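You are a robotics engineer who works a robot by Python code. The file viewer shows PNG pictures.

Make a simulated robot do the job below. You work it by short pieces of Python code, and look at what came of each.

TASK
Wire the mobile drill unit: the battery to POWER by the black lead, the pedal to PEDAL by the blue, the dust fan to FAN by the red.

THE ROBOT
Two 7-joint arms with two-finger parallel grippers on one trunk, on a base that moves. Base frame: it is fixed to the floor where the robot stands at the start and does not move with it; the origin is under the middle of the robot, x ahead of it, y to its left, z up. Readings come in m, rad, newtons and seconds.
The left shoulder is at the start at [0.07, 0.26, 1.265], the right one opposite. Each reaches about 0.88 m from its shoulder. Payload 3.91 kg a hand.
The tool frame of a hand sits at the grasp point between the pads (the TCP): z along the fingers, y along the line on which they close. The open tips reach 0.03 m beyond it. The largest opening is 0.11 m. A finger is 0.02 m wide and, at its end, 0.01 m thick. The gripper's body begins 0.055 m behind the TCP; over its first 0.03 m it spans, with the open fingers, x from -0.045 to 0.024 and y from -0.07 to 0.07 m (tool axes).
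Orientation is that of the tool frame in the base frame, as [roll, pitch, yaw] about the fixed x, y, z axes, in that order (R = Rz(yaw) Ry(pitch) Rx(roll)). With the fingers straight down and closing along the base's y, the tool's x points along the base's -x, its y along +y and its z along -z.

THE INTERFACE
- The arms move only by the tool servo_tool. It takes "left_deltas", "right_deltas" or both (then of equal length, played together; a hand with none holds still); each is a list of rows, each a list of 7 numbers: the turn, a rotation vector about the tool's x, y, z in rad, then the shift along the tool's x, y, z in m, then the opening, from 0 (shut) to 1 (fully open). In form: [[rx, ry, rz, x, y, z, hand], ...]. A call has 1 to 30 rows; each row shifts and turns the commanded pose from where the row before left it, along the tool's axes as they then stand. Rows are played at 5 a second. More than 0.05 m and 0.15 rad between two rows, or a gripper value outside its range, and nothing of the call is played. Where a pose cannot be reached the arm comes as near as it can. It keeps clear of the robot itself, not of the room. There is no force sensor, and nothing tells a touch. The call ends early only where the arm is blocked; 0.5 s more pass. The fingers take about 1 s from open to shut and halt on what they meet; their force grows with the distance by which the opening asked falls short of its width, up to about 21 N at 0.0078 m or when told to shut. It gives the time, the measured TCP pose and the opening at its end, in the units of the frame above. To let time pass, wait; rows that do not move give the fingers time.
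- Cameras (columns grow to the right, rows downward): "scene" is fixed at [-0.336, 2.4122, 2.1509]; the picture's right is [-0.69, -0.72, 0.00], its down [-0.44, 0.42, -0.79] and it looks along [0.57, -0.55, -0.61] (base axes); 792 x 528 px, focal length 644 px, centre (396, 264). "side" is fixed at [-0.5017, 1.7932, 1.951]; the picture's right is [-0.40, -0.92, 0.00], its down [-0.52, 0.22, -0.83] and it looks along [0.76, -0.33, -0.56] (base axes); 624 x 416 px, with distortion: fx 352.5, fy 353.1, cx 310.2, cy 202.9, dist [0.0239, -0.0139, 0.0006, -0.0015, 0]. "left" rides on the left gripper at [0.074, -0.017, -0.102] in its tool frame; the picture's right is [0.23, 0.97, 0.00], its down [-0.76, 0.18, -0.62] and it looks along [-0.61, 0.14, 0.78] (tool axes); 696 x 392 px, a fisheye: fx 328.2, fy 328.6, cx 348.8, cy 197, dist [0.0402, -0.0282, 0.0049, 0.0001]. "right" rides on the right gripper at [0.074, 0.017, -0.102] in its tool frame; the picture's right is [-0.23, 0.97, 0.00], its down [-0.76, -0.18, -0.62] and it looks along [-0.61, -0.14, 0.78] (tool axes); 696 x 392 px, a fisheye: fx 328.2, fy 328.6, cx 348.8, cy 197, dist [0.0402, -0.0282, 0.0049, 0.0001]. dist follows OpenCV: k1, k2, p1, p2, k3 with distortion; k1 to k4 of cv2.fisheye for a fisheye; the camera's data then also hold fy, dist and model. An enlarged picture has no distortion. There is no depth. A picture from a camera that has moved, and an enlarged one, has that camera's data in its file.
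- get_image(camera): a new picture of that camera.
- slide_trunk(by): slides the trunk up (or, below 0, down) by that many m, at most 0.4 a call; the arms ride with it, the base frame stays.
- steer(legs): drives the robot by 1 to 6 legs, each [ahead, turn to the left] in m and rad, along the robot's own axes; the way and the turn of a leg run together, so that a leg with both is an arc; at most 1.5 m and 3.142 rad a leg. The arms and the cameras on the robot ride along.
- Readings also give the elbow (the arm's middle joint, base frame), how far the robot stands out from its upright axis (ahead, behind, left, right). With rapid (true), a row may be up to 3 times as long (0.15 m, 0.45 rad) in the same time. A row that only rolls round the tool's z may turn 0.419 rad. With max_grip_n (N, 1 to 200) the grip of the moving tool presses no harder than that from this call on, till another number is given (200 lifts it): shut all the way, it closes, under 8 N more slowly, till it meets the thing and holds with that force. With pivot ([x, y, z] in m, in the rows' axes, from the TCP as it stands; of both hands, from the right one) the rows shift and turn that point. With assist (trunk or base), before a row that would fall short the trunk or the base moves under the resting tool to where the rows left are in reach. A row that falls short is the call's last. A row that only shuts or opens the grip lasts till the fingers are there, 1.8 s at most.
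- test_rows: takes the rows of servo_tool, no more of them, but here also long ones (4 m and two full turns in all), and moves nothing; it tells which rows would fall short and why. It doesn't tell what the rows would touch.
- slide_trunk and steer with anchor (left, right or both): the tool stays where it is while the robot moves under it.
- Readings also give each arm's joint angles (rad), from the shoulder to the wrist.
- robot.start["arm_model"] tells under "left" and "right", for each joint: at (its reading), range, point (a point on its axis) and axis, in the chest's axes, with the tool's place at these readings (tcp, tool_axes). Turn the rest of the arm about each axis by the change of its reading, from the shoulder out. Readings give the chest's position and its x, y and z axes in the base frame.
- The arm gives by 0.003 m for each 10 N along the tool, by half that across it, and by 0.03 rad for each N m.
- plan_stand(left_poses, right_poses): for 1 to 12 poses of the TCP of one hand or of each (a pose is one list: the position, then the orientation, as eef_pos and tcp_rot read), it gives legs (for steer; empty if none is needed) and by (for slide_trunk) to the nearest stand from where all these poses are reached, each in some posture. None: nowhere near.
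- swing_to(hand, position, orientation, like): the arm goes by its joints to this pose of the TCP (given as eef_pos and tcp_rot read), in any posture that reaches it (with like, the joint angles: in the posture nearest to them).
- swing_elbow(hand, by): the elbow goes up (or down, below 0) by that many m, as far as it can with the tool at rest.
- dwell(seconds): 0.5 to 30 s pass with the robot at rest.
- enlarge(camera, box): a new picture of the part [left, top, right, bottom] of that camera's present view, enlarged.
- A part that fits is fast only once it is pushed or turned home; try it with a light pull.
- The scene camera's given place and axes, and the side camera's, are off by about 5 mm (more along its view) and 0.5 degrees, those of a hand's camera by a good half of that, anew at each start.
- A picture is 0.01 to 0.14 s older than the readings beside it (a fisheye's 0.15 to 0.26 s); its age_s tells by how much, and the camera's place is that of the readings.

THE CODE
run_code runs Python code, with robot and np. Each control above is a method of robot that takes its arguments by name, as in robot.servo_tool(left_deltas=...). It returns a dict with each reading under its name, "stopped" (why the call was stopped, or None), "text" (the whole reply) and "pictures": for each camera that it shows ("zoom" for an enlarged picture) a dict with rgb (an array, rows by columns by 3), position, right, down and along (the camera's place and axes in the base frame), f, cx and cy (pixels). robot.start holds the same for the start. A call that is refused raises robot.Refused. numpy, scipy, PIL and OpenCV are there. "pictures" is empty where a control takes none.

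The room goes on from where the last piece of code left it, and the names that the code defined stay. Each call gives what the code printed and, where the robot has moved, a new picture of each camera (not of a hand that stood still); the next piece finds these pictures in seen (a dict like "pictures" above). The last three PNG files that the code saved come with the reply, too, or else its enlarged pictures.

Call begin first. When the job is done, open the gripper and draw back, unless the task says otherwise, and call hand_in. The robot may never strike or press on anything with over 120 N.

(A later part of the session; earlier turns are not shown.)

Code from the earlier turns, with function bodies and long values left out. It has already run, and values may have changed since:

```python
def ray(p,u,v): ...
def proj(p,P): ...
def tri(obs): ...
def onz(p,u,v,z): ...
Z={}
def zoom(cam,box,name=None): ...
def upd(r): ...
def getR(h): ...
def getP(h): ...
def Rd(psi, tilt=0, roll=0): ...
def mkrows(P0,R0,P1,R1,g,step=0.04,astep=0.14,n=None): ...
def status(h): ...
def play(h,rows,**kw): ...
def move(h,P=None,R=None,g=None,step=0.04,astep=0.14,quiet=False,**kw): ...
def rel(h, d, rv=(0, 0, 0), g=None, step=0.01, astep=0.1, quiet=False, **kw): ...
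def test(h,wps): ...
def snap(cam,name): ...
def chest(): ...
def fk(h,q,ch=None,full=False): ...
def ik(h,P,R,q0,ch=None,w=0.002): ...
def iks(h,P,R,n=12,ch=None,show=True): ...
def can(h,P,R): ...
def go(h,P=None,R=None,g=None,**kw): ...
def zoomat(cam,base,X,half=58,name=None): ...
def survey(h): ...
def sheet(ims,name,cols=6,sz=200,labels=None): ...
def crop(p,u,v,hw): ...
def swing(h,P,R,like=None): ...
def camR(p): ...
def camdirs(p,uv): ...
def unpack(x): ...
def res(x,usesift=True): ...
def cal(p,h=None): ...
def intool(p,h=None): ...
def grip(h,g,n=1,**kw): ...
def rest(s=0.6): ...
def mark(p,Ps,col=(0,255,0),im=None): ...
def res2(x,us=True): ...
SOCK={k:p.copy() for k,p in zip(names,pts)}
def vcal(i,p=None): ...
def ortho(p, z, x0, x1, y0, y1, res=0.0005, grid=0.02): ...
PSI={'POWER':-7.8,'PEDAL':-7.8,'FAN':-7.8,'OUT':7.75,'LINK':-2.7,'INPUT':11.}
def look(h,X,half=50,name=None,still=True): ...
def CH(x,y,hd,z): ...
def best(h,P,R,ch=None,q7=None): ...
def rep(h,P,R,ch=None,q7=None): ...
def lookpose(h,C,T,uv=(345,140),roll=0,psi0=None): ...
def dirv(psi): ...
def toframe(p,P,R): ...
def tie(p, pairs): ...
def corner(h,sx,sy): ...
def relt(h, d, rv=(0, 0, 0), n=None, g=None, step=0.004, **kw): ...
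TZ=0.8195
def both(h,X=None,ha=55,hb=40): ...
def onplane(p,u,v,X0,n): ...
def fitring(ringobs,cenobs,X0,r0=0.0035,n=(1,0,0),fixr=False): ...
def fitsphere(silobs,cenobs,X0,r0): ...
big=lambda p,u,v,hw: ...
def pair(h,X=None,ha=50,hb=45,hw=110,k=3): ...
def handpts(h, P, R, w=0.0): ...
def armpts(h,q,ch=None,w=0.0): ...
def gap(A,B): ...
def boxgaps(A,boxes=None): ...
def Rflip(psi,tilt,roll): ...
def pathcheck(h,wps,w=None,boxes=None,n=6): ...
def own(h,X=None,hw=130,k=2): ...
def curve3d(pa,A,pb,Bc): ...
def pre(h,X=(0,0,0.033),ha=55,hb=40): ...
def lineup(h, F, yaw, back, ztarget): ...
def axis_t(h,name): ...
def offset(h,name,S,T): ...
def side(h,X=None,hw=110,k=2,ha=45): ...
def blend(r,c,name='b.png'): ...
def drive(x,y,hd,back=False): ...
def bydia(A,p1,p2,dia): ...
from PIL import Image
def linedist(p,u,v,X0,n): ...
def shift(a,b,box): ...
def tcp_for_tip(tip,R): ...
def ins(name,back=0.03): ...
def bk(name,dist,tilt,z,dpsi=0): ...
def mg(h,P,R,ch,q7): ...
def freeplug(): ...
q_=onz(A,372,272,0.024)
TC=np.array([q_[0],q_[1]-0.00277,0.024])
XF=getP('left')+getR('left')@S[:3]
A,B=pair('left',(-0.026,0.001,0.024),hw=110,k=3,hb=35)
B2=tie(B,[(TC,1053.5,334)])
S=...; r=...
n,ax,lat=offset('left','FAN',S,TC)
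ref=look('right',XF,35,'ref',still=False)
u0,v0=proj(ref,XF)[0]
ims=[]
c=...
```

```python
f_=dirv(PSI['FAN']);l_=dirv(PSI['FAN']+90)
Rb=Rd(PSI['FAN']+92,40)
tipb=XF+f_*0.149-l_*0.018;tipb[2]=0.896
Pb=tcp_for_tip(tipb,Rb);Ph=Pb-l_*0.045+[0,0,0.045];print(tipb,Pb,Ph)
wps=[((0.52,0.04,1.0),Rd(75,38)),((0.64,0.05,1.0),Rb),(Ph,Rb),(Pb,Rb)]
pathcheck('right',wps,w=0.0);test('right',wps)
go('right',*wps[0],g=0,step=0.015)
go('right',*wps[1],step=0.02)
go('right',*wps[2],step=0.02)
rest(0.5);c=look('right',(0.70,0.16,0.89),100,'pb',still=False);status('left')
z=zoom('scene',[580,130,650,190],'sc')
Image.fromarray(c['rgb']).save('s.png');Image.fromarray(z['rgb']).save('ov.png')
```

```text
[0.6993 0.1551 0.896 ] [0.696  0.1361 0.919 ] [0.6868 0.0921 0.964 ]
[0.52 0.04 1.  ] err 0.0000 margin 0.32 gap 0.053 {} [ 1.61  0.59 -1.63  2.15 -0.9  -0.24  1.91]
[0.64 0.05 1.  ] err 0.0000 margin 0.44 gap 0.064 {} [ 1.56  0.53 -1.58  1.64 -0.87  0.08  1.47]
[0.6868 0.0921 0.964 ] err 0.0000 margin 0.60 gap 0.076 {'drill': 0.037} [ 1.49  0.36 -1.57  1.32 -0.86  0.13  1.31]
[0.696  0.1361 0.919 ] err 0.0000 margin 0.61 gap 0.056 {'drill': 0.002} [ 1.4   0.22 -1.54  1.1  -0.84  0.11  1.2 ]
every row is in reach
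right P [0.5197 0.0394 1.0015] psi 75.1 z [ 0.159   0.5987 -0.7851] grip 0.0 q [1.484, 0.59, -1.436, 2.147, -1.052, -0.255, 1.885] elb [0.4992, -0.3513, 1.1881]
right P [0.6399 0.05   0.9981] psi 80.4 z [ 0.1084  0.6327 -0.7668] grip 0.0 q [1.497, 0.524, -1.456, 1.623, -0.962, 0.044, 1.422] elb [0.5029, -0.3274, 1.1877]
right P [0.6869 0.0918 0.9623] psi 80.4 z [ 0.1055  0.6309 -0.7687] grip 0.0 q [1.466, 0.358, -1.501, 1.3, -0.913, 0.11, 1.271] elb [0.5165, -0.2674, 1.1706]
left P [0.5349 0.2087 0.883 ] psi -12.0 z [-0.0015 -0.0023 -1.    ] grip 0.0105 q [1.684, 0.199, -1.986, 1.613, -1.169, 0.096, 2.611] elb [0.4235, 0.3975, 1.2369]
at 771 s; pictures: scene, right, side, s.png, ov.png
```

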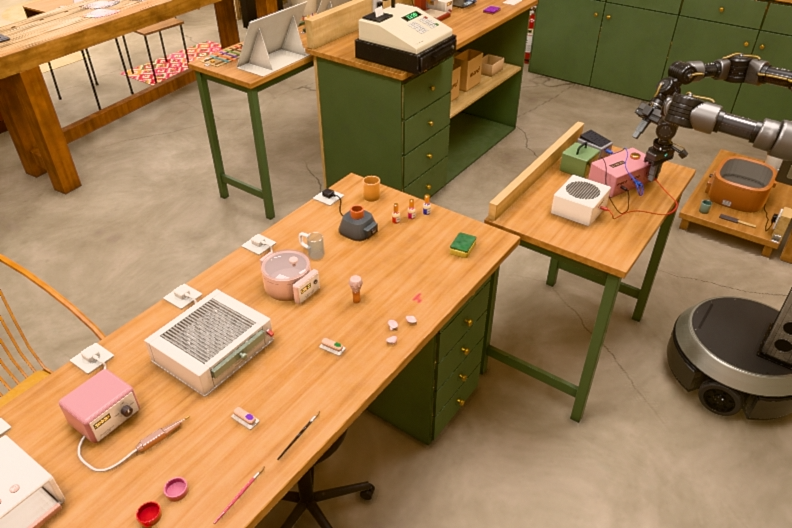

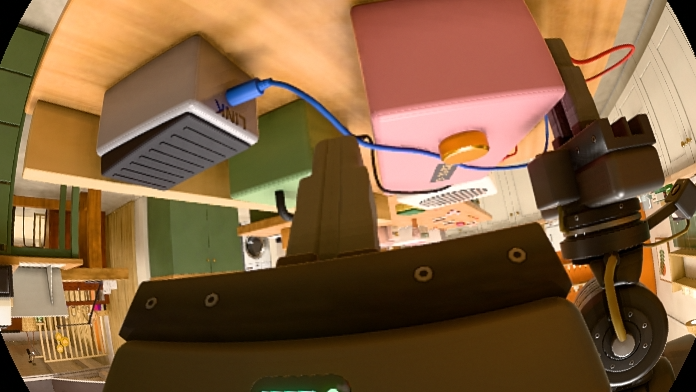

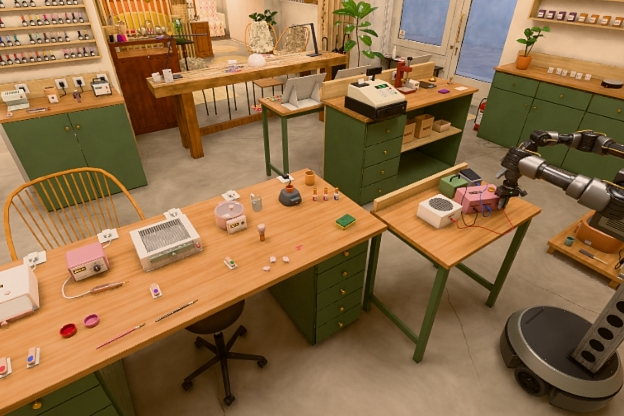

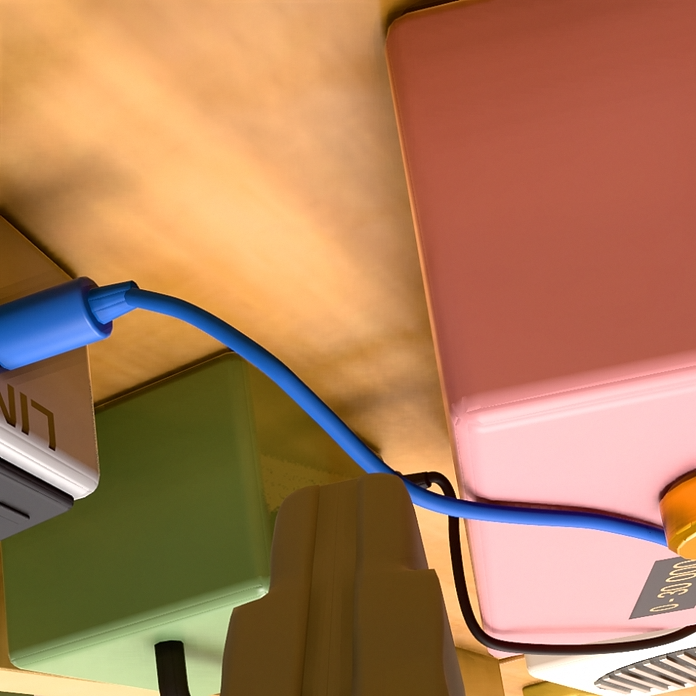

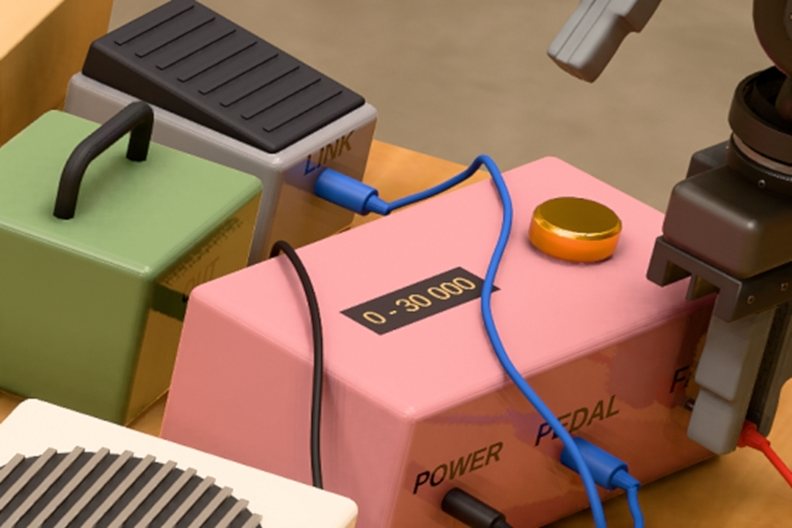

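```python
c=Z['pb'];sc=Z['sc']
try: sc=cal(sc)
except Exception as e: print('nocal',e)
for uv,z in [((388,35),TZ+0.002),((452,412),0.910),((483,640),0.910)]:
    X=onz(c,*uv,z);print(X,(X-XF)@f_,(X-XF)@l_)
cv_=curve3d(c,[(135,297),(200,320),(270,368),(330,425),(385,475),(425,500),(480,512),(580,519)],sc,[(385,208),(410,200),(440,189),(465,176),(483,160),(493,168),(505,195),(508,220),(500,250),(487,290)])
print(np.c_[(cv_-XF)@f_,(cv_-XF)@l_,cv_[:,2]])
```

```text
nocal 'cam'
[0.676  0.1451 0.8215] 0.12829624493380198 -0.03251761966899629
[0.6762 0.1432 0.91  ] 0.1288695606566193 -0.034377475309262294
[0.7186 0.3439 0.91  ] 0.12947604692766798 0.1707685835606978
(135, 297) [0.7127 0.0922 0.9007] [0.0, 0.0]
(200, 320) [0.7067 0.1018 0.9017] [0.0, 0.0]
(270, 368) [0.7006 0.114  0.9067] [0.0001, 0.0001]
(330, 425) [0.6954 0.1262 0.914 ] [0.0001, 0.0001]
(385, 475) [0.6901 0.1383 0.921 ] [0.0001, 0.0001]
(425, 500) [0.6854 0.1474 0.9243] [0.0001, 0.0001]
(480, 512) [0.6778 0.1624 0.9241] [0.0, 0.0]
(580, 519) [0.6614 0.202  0.9178] [0.0, 0.0]
[[ 0.175  -0.0769  0.9007]
 [ 0.1672 -0.0687  0.9017]
 [ 0.1587 -0.058   0.9067]
 [ 0.1511 -0.0472  0.914 ]
 [ 0.1434 -0.0364  0.921 ]
 [ 0.137  -0.0284  0.9243]
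 [ 0.1265 -0.0153  0.9241]
 [ 0.1023  0.0202  0.9178]]
at 771 s; pictures: none, as the robot has not moved
```

```python
for uv,z in [((135,297),0.8595),((200,320),0.864),((270,368),0.877),((330,425),0.893),((385,475),0.908),((460,508),0.9175),((460,508),0.922)]:
    X=onz(c,*uv,z);print(uv,X,round((X-XF)@f_,4),round((X-XF)@l_,4))
tipb=XF+f_*0.146-l_*0.022;tipb[2]=0.895
Pb=tcp_for_tip(tipb,Rb)
go('right',Pb-l_*0.03,Rb,step=0.01)
rest(0.5);c=look('right',(0.69,0.15,0.895),80,'pb',still=False)
z=zoom('scene',[595,135,645,175],'sc')
Image.fromarray(c['rgb']).save('s.png');Image.fromarray(z['rgb']).save('ov.png')
```

```text
(135, 297) [0.7436 0.1465 0.8595] 0.1942 -0.0174
(200, 320) [0.7329 0.1559 0.864 ] 0.1817 -0.0104
(270, 368) [0.7201 0.1631 0.877 ] 0.1678 -0.006
(330, 425) [0.7091 0.1672 0.893 ] 0.1562 -0.0042
(385, 475) [0.6983 0.1681 0.908 ] 0.1455 -0.0055
(460, 508) [0.6843 0.1748 0.9175] 0.1303 -0.0018
(460, 508) [0.6819 0.1627 0.922 ] 0.1304 -0.0141
right P [0.6863 0.1032 0.9169] psi 79.6 z [ 0.1083  0.6351 -0.7648] grip 0.0 q [1.389, 0.323, -1.517, 1.244, -0.853, 0.084, 1.225] elb [0.5156, -0.2539, 1.1434]
at 773 s; pictures: scene, right, side, s.png, ov.png
```

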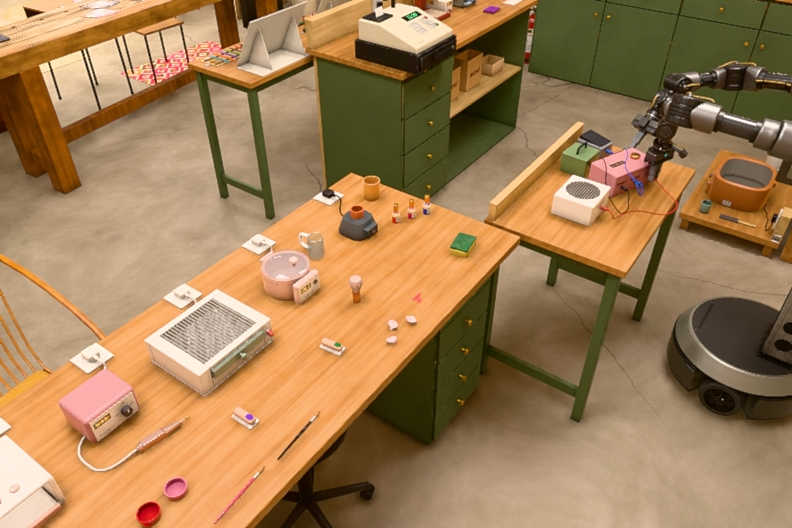

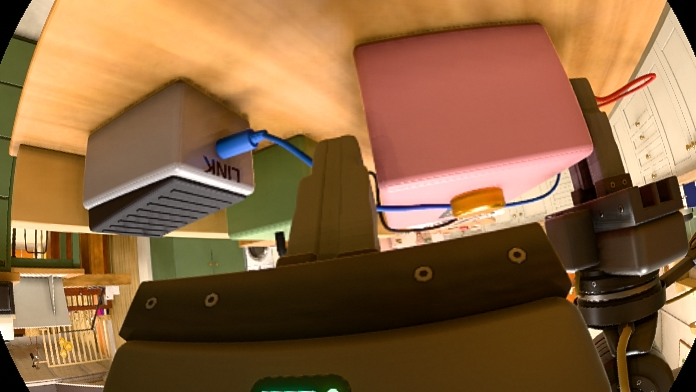

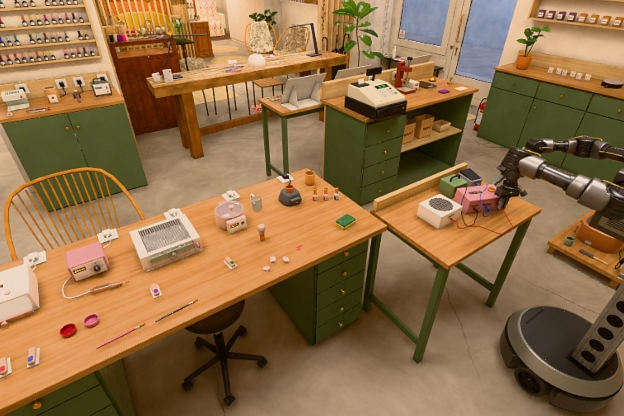

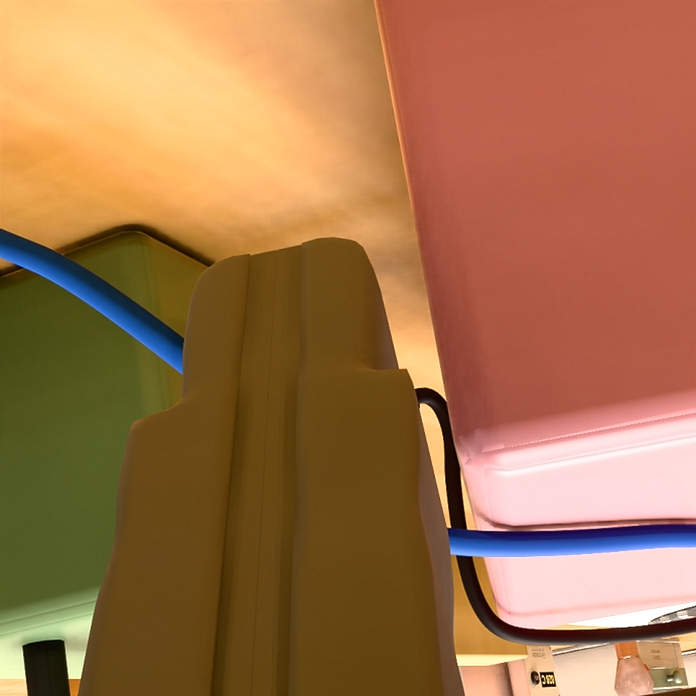

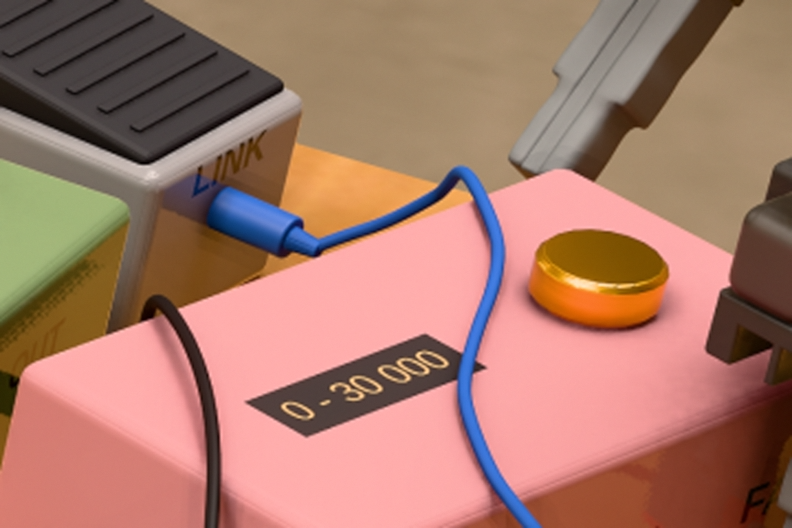

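```python
rel('right',l_*0.031,step=0.005)
rel('right',-f_*0.0035,step=0.002)
rest(0.5);c=look('right',getP('right')+getR('right')@[0,0.01,0.02],55,'pb',still=False);status('left')
z=zoom('scene',[595,135,645,175],'sc')
o=own('left',(-0.018,0,0.024),hw=116,k=3)
Image.fromarray(np.hstack([c['rgb'],o])).save('s.png');Image.fromarray(z['rgb']).save('ov.png')
```

```text
right P [0.6916 0.1339 0.916 ] psi 79.4 z [ 0.1095  0.6349 -0.7648] grip 0.0 q [1.405, 0.232, -1.555, 1.134, -0.826, 0.112, 1.227] elb [0.5168, -0.2202, 1.1506]
right P [0.6888 0.135  0.9179] psi 79.6 z [ 0.1083  0.6351 -0.7648] grip 0.0 q [1.403, 0.236, -1.552, 1.15, -0.826, 0.101, 1.234] elb [0.513, -0.2211, 1.1471]
left P [0.5349 0.2087 0.883 ] psi -12.0 z [-0.0015 -0.0023 -1.    ] grip 0.0105 q [1.679, 0.197, -1.99, 1.609, -1.168, 0.093, 2.609] elb [0.4209, 0.3939, 1.2377]
at 777 s; pictures: scene, right, side, s.png, ov.png
```

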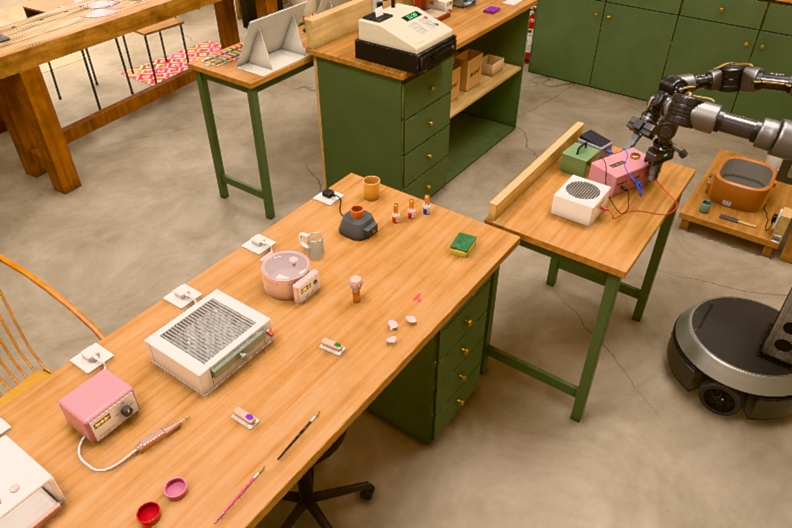

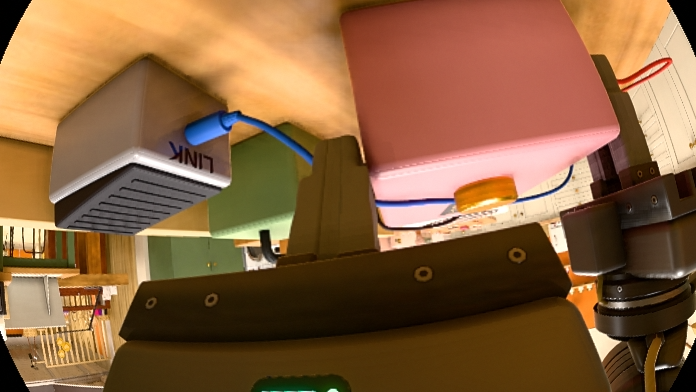

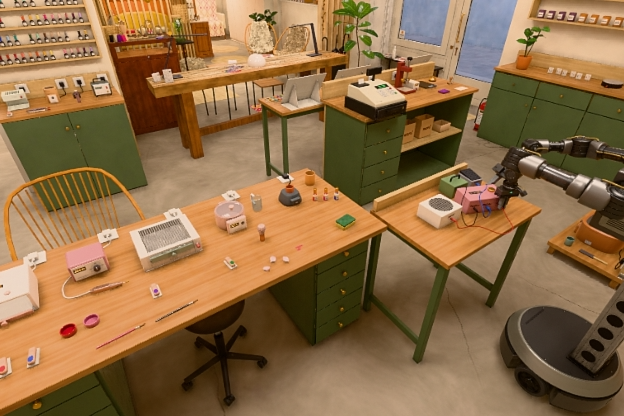

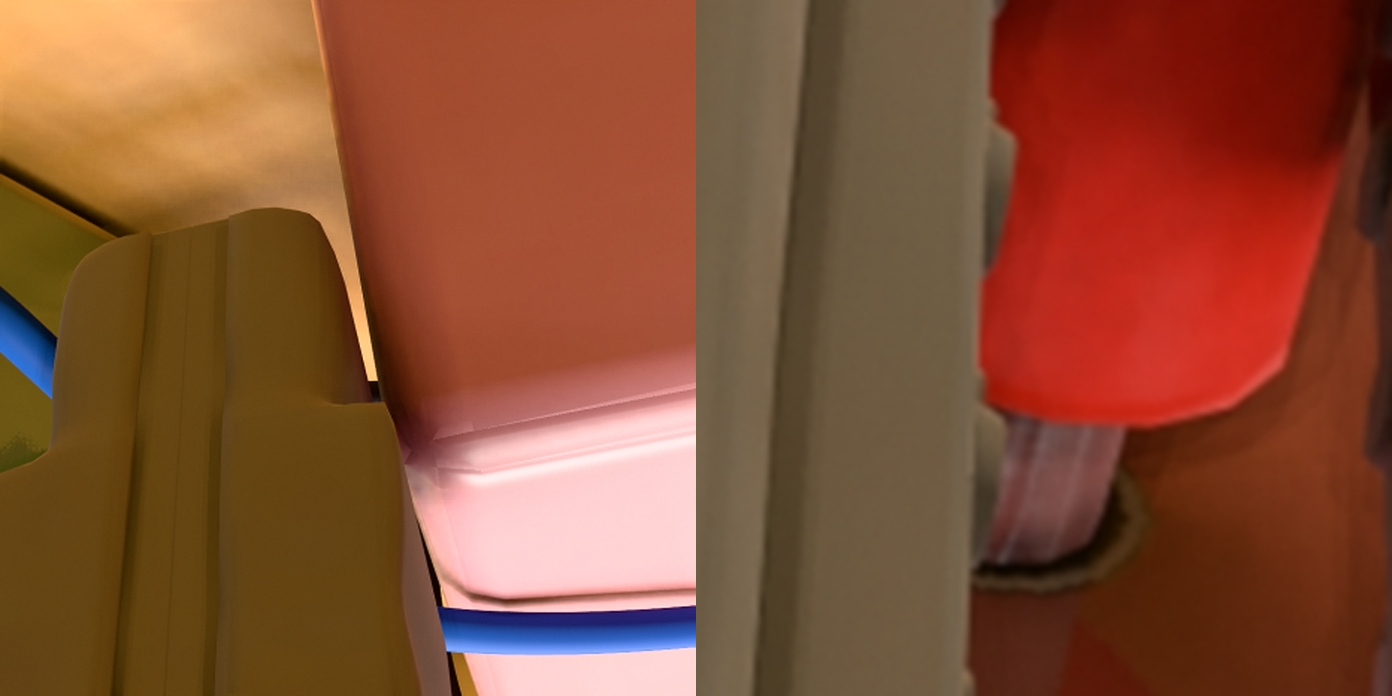

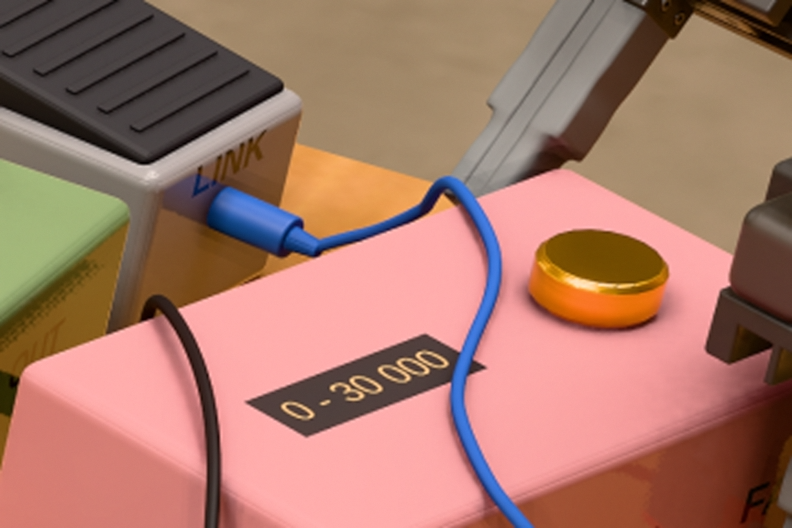

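```python
rel('right',-f_*0.0022,step=0.002)
n=axis_t('left','FAN');ims=[];P0=getP('left');tot=0;X_=(-0.018,0,0.024)
for d in [0.003,0.003,0.003,0.002]:
    relt('left',n*d,n=3);tot+=d
    ims.append(own('left',X_,hw=110,k=2));print('cmd %.1f moved %.1f'%(tot*1000,(getP('left')-P0)@f_*1000),getP('right'))
Image.fromarray(np.hstack(ims)).save('s.png')
```

```text
right P [0.6865 0.1354 0.9181] psi 79.6 z [ 0.1102  0.6347 -0.7648] grip 0.0 q [1.401, 0.239, -1.55, 1.162, -0.827, 0.094, 1.239] elb [0.5216, -0.2236, 1.1476]
left P [0.5364 0.2073 0.8841] psi -11.7 z [ 0.0005  0.0025 -1.    ] grip 0.0105 q [1.679, 0.19, -1.99, 1.597, -1.171, 0.098, 2.609] elb [0.425, 0.3927, 1.2389]
cmd 3.0 moved 2.0 [0.6868 0.1354 0.918 ]
left P [0.5393 0.2074 0.8845] psi -11.7 z [-0.0058  0.0018 -1.    ] grip 0.0105 q [1.679, 0.185, -1.991, 1.581, -1.173, 0.106, 2.601] elb [0.4256, 0.3924, 1.2399]
cmd 6.0 moved 4.6 [0.6873 0.1355 0.9181]
left P [0.5402 0.2075 0.8841] psi -11.7 z [-0.0073  0.0042 -1.    ] grip 0.0105 q [1.679, 0.18, -1.991, 1.569, -1.176, 0.113, 2.594] elb [0.4291, 0.3902, 1.2369]
cmd 9.0 moved 6.6 [0.6883 0.1351 0.9178]
left P [0.5427 0.2064 0.8833] psi -11.7 z [-0.0049  0.0057 -1.    ] grip 0.0105 q [1.677, 0.175, -1.991, 1.56, -1.175, 0.113, 2.59] elb [0.4217, 0.3891, 1.2374]
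cmd 11.0 moved 8.3 [0.6883 0.1351 0.9178]
at 783 s; pictures: scene, left, side, s.png
```

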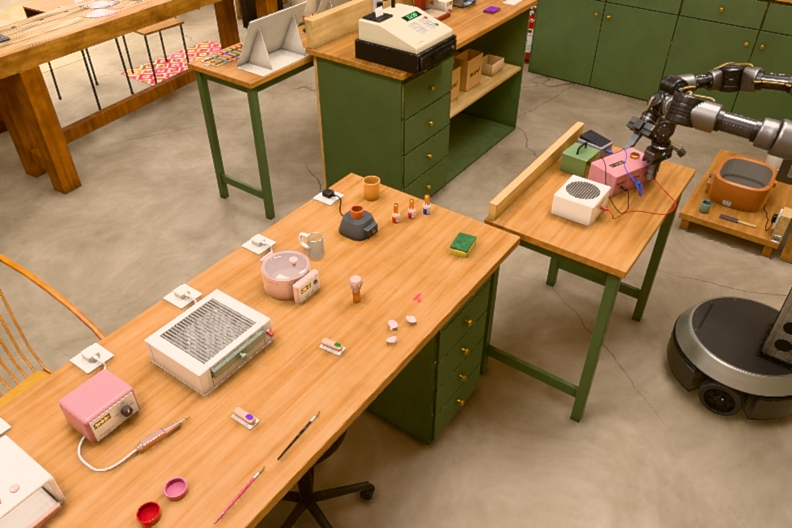

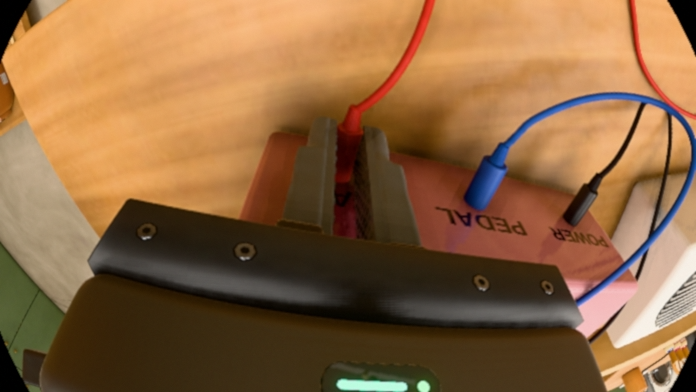

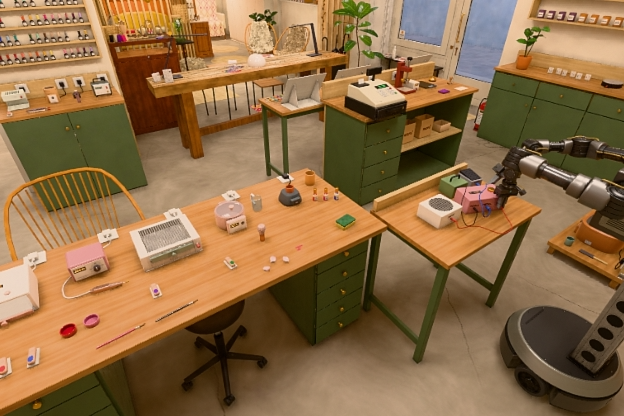

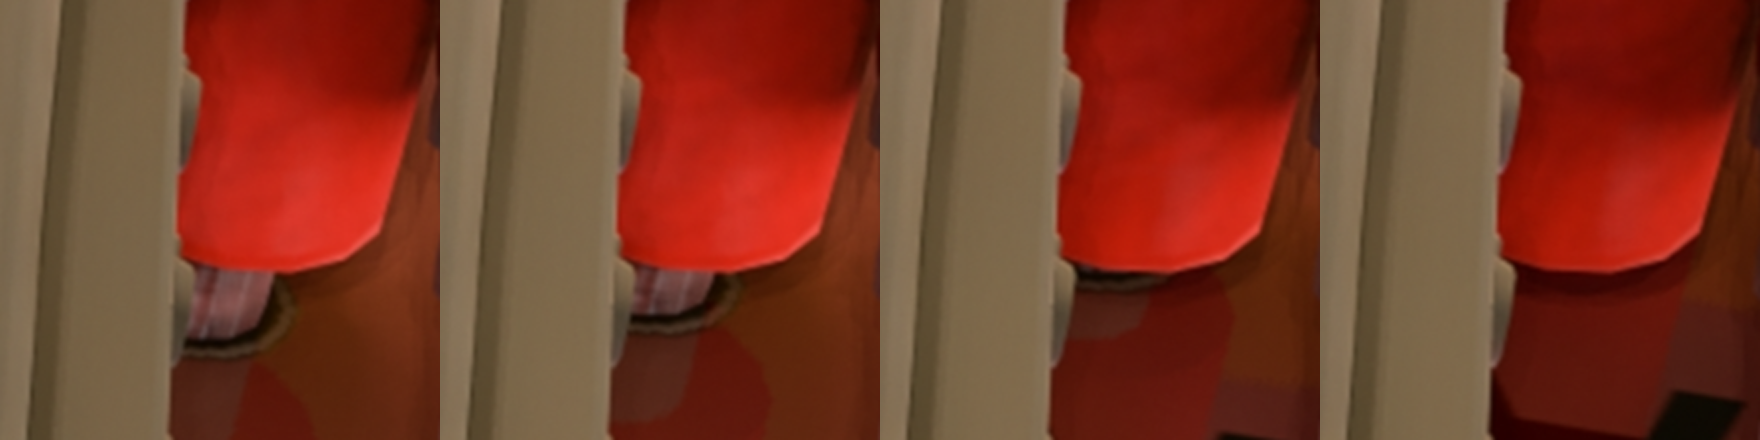

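```python
ims=[];pv=[0,0,0.024]
for d in [0.002,0.002]:
    relt('left',n*d,n=2);tot+=d
    ims.append(own('left',X_,hw=110,k=2));print('cmd %.1f moved %.1f'%(tot*1000,(getP('left')-P0)@f_*1000),getP('right'))
relt('left',(0,0,0),(0.04,0,0),n=2,pivot=pv);relt('left',(0,0,0),(-0.08,0,0),n=3,pivot=pv);relt('left',(0,0,0),(0.04,0,0),n=2,pivot=pv)
ims.append(own('left',X_,hw=110,k=2));print(getP('right'))
Image.fromarray(np.hstack(ims)).save('s.png')
```

```text
left P [0.5436 0.2057 0.8844] psi -11.7 z [-0.0051  0.0047 -1.    ] grip 0.0105 q [1.677, 0.171, -1.993, 1.55, -1.176, 0.119, 2.585] elb [0.4272, 0.3881, 1.2374]
cmd 13.0 moved 9.1 [0.6884 0.135  0.9178]
left P [0.5463 0.205  0.8839] psi -11.7 z [-0.01    0.0058 -0.9999] grip 0.0105 q [1.677, 0.168, -1.993, 1.539, -1.178, 0.126, 2.58] elb [0.4233, 0.3864, 1.2386]
cmd 15.0 moved 11.9 [0.6894 0.1349 0.9183]
left P [0.5455 0.2065 0.8853] psi -11.9 z [-0.0195 -0.0343 -0.9992] grip 0.0105 q [1.669, 0.194, -1.981, 1.541, -1.157, 0.14, 2.553] elb [0.4241, 0.3968, 1.2338]
left P [0.5449 0.2048 0.8842] psi -11.7 z [-0.0033  0.0381 -0.9993] grip 0.0105 q [1.679, 0.145, -1.998, 1.534, -1.201, 0.113, 2.592] elb [0.4287, 0.378, 1.2385]
left P [0.5462 0.2061 0.8853] psi -11.9 z [-0.0112  0.005  -0.9999] grip 0.0105 q [1.674, 0.168, -1.988, 1.536, -1.183, 0.124, 2.571] elb [0.4252, 0.384, 1.2359]
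[0.6896 0.1348 0.9183]
at 788 s; pictures: scene, side, s.png
```

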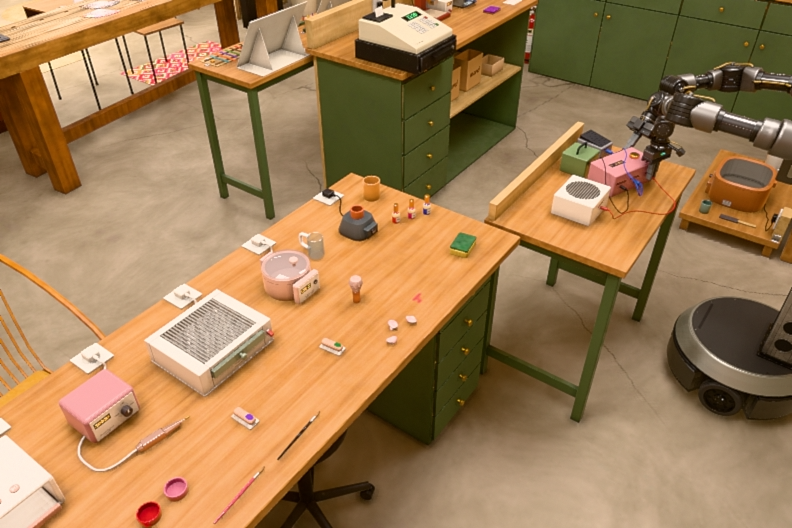

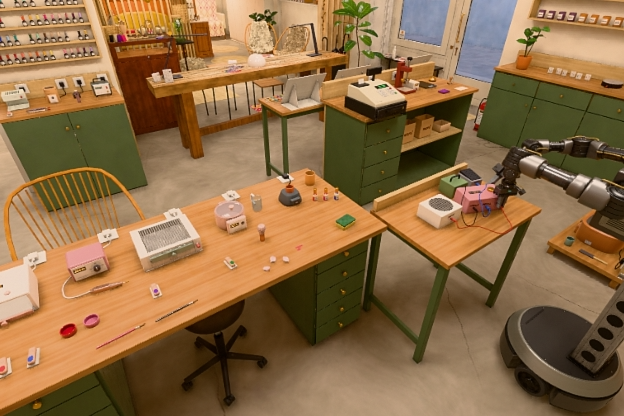

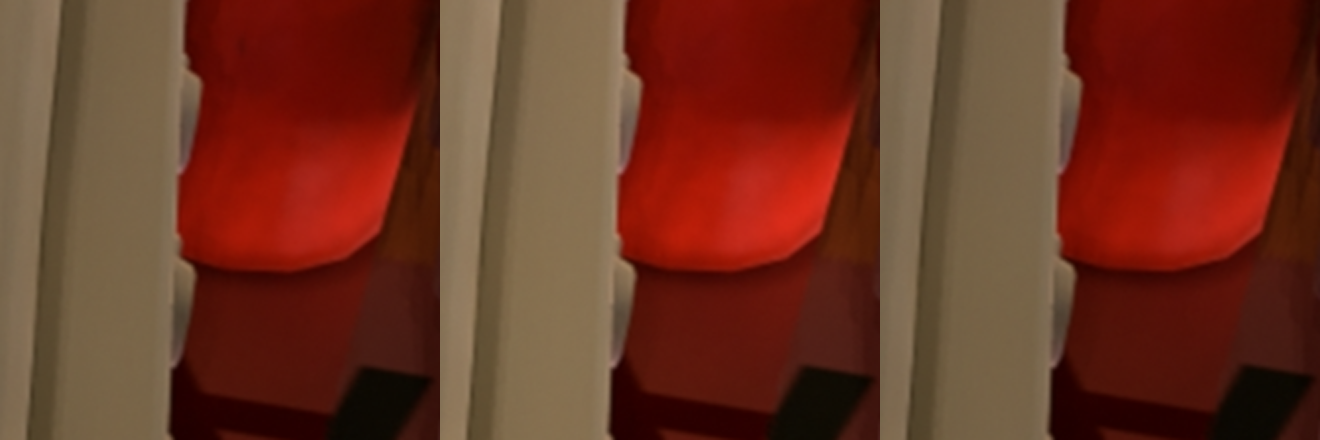

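```python
ims=[]
relt('left',-n*0.0065,n=3);ims.append(own('left',X_,hw=110,k=2));print(getP('right'))
relt('left',-n*0.0025,n=3);ims.append(own('left',X_,hw=110,k=2));print(getP('right'))
relt('left',n*0.0085,n=4);ims.append(own('left',X_,hw=110,k=2))
relt('left',-n*0.0055,n=3)
grip('left',0.22,4);ims.append(own('left',X_,hw=110,k=2))
rel('right',f_*0.005,step=0.003)
rel('right',-l_*0.04,step=0.008)
rel('right',-l_*0.03+[0,0,0.06],step=0.015)
rel('left',-f_*0.003+[0,0,0.04],step=0.008)
rel('left',-f_*0.02+[0,0,0.09],step=0.015)
Image.fromarray(np.hstack(ims)).save('s.png')
rest(0.5);z=zoom('scene',[590,140,700,235]);Image.fromarray(z['rgb']).save('ov.png')
```

```text
left P [0.5447 0.2062 0.8839] psi -11.7 z [-0.0007  0.0018 -1.    ] grip 0.0105 q [1.674, 0.18, -1.983, 1.56, -1.18, 0.105, 2.585] elb [0.426, 0.3896, 1.236]
[0.6889 0.1345 0.9183]
left P [0.5424 0.2076 0.8838] psi -11.7 z [ 0.0033  0.0009 -1.    ] grip 0.0105 q [1.672, 0.185, -1.981, 1.571, -1.178, 0.096, 2.59] elb [0.4237, 0.3931, 1.2361]
[0.6882 0.1342 0.9187]
left P [0.5444 0.2065 0.8848] psi -12.0 z [-0.0114  0.004  -0.9999] grip 0.0105 q [1.67, 0.173, -1.983, 1.541, -1.187, 0.12, 2.571] elb [0.424, 0.3864, 1.234]
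left P [0.5442 0.2065 0.8846] psi -11.8 z [-0.0007  0.0018 -1.    ] grip 0.0105 q [1.67, 0.182, -1.979, 1.559, -1.183, 0.103, 2.583] elb [0.4253, 0.3918, 1.2371]
right P [0.6904 0.1339 0.9184] psi 79.6 z [ 0.1087  0.6373 -0.7629] grip 0.0 q [1.403, 0.234, -1.552, 1.141, -0.829, 0.108, 1.227] elb [0.5155, -0.2191, 1.1485]
right P [0.6834 0.095  0.919 ] psi 79.4 z [ 0.11    0.6371 -0.7629] grip 0.0 q [1.389, 0.347, -1.527, 1.274, -0.841, 0.082, 1.232] elb [0.5132, -0.2614, 1.1424]
right P [0.6779 0.0651 0.9785] psi 79.4 z [ 0.11    0.6371 -0.7629] grip 0.0 q [1.47, 0.438, -1.468, 1.405, -0.942, 0.099, 1.302] elb [0.5127, -0.2964, 1.1805]
left P [0.5413 0.2071 0.923 ] psi -11.8 z [-0.0016  0.002  -1.    ] grip 0.0249 q [1.74, 0.195, -1.953, 1.609, -1.218, 0.154, 2.613] elb [0.4217, 0.396, 1.2677]
left P [0.5201 0.2097 1.015 ] psi -11.8 z [-0.0004  0.0027 -1.    ] grip 0.0249 q [1.943, 0.239, -1.913, 1.752, -1.262, 0.311, 2.704] elb [0.3984, 0.4083, 1.3355]
at 803 s; pictures: scene, right, left, side, s.png, ov.png
```

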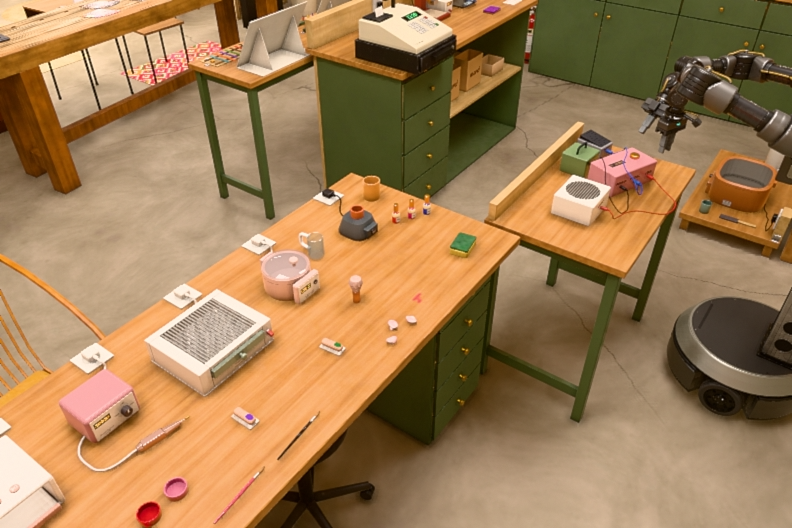

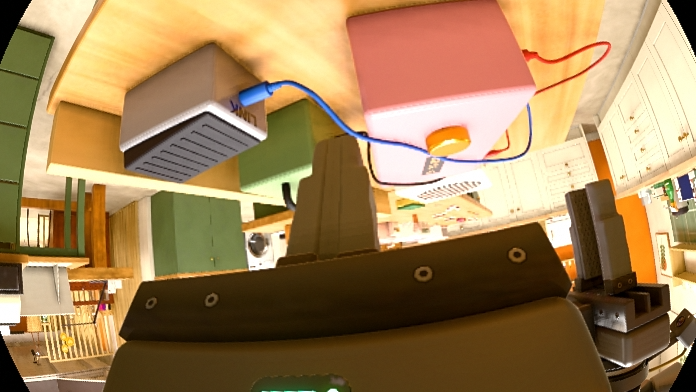

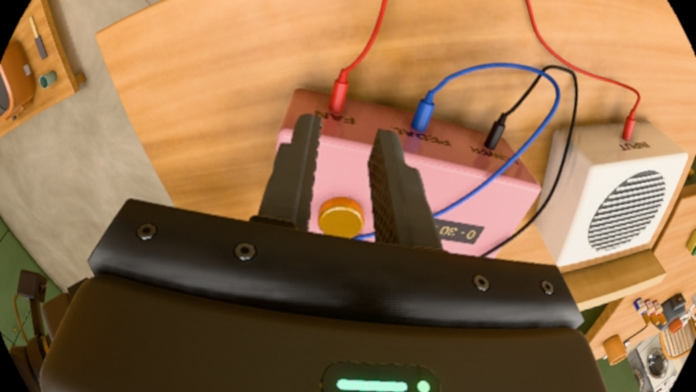

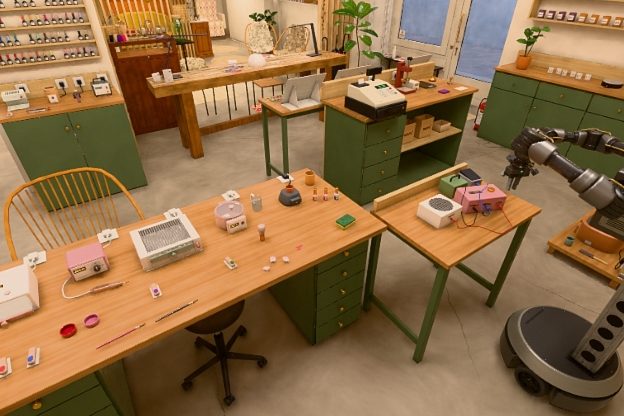

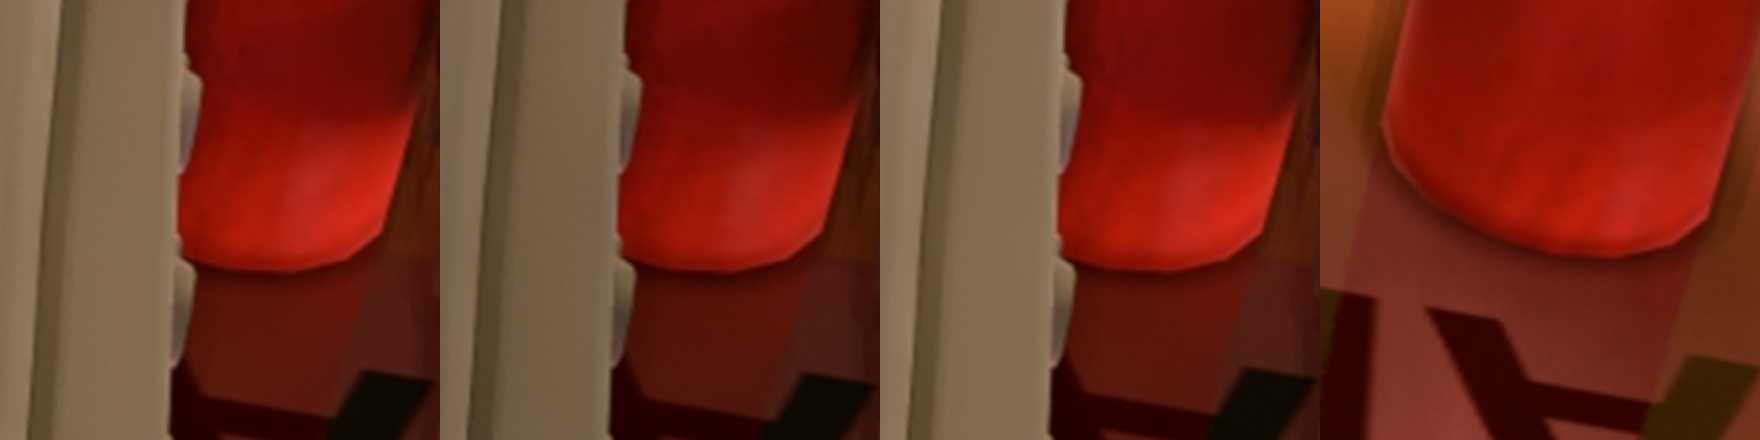

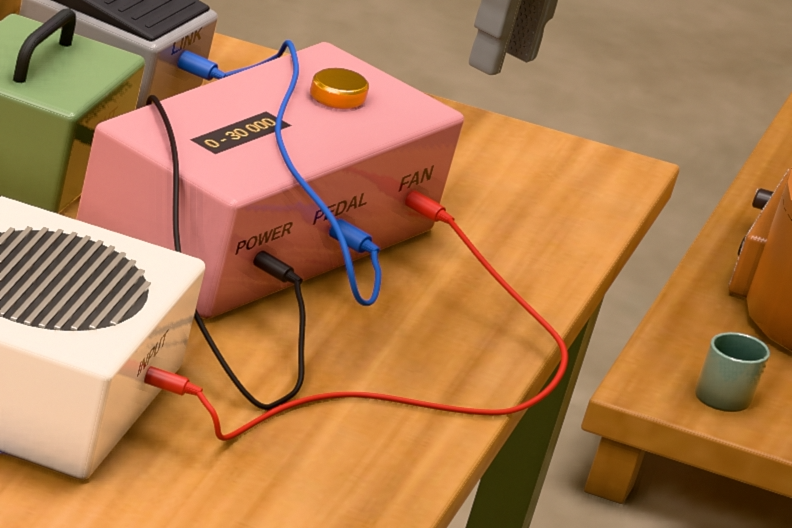

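```python
go('left',(0.53,0.40,1.08),Rd(-5),step=0.025)
go('left',(0.555,0.535,1.03),Rd(8),g=0.6,step=0.025)
Po,Ro,a_=lookpose('right',(0.50,-0.03,1.03),(0.565,0.27,0.86))
go('right',(0.58,0.06,1.0),Rd(80,36),g=1.0,step=0.02)
go('right',Po,Ro,step=0.02)
rest(0.6)
ims=[look('right',X,h_,still=False)['rgb'] for X,h_ in [((0.553,0.203,0.86),24),((0.568,0.277,0.86),22),((0.583,0.35,0.86),18)]]
ims.append(look('left',(0.558,0.529,0.86),30,still=False)['rgb'])
Image.fromarray(np.vstack([np.hstack(ims[:2]),np.hstack(ims[2:])])).save('s.png')
```

```text
left P [0.5322 0.4003 1.0782] psi -5.1 z [-0.0003 -0.0036 -1.    ] grip 0.0249 q [2.142, 0.562, -2.122, 1.656, -1.304, 0.456, 2.344] elb [0.32, 0.516, 1.3786]
left P [0.5537 0.5353 1.0314] psi 7.9 z [ 0.0037  0.0021 -1.    ] grip 0.0664 q [2.053, 0.644, -2.302, 1.314, -1.25, 0.469, 2.154] elb [0.3109, 0.546, 1.3374]
right P [0.5796 0.0587 1.0012] psi 80.4 z [ 0.1025  0.5761 -0.811 ] grip 0.1102 q [1.518, 0.51, -1.457, 1.841, -1.044, -0.072, 1.63] elb [0.507, -0.3242, 1.1935]
right P [0.5343 0.0946 0.9827] psi 85.1 z [ 0.038   0.54   -0.8408] grip 0.1102 q [1.506, 0.401, -1.478, 1.892, -1.084, -0.112, 1.689] elb [0.5181, -0.2826, 1.1943]
at 810 s; pictures: scene, right, left, side, s.png
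```

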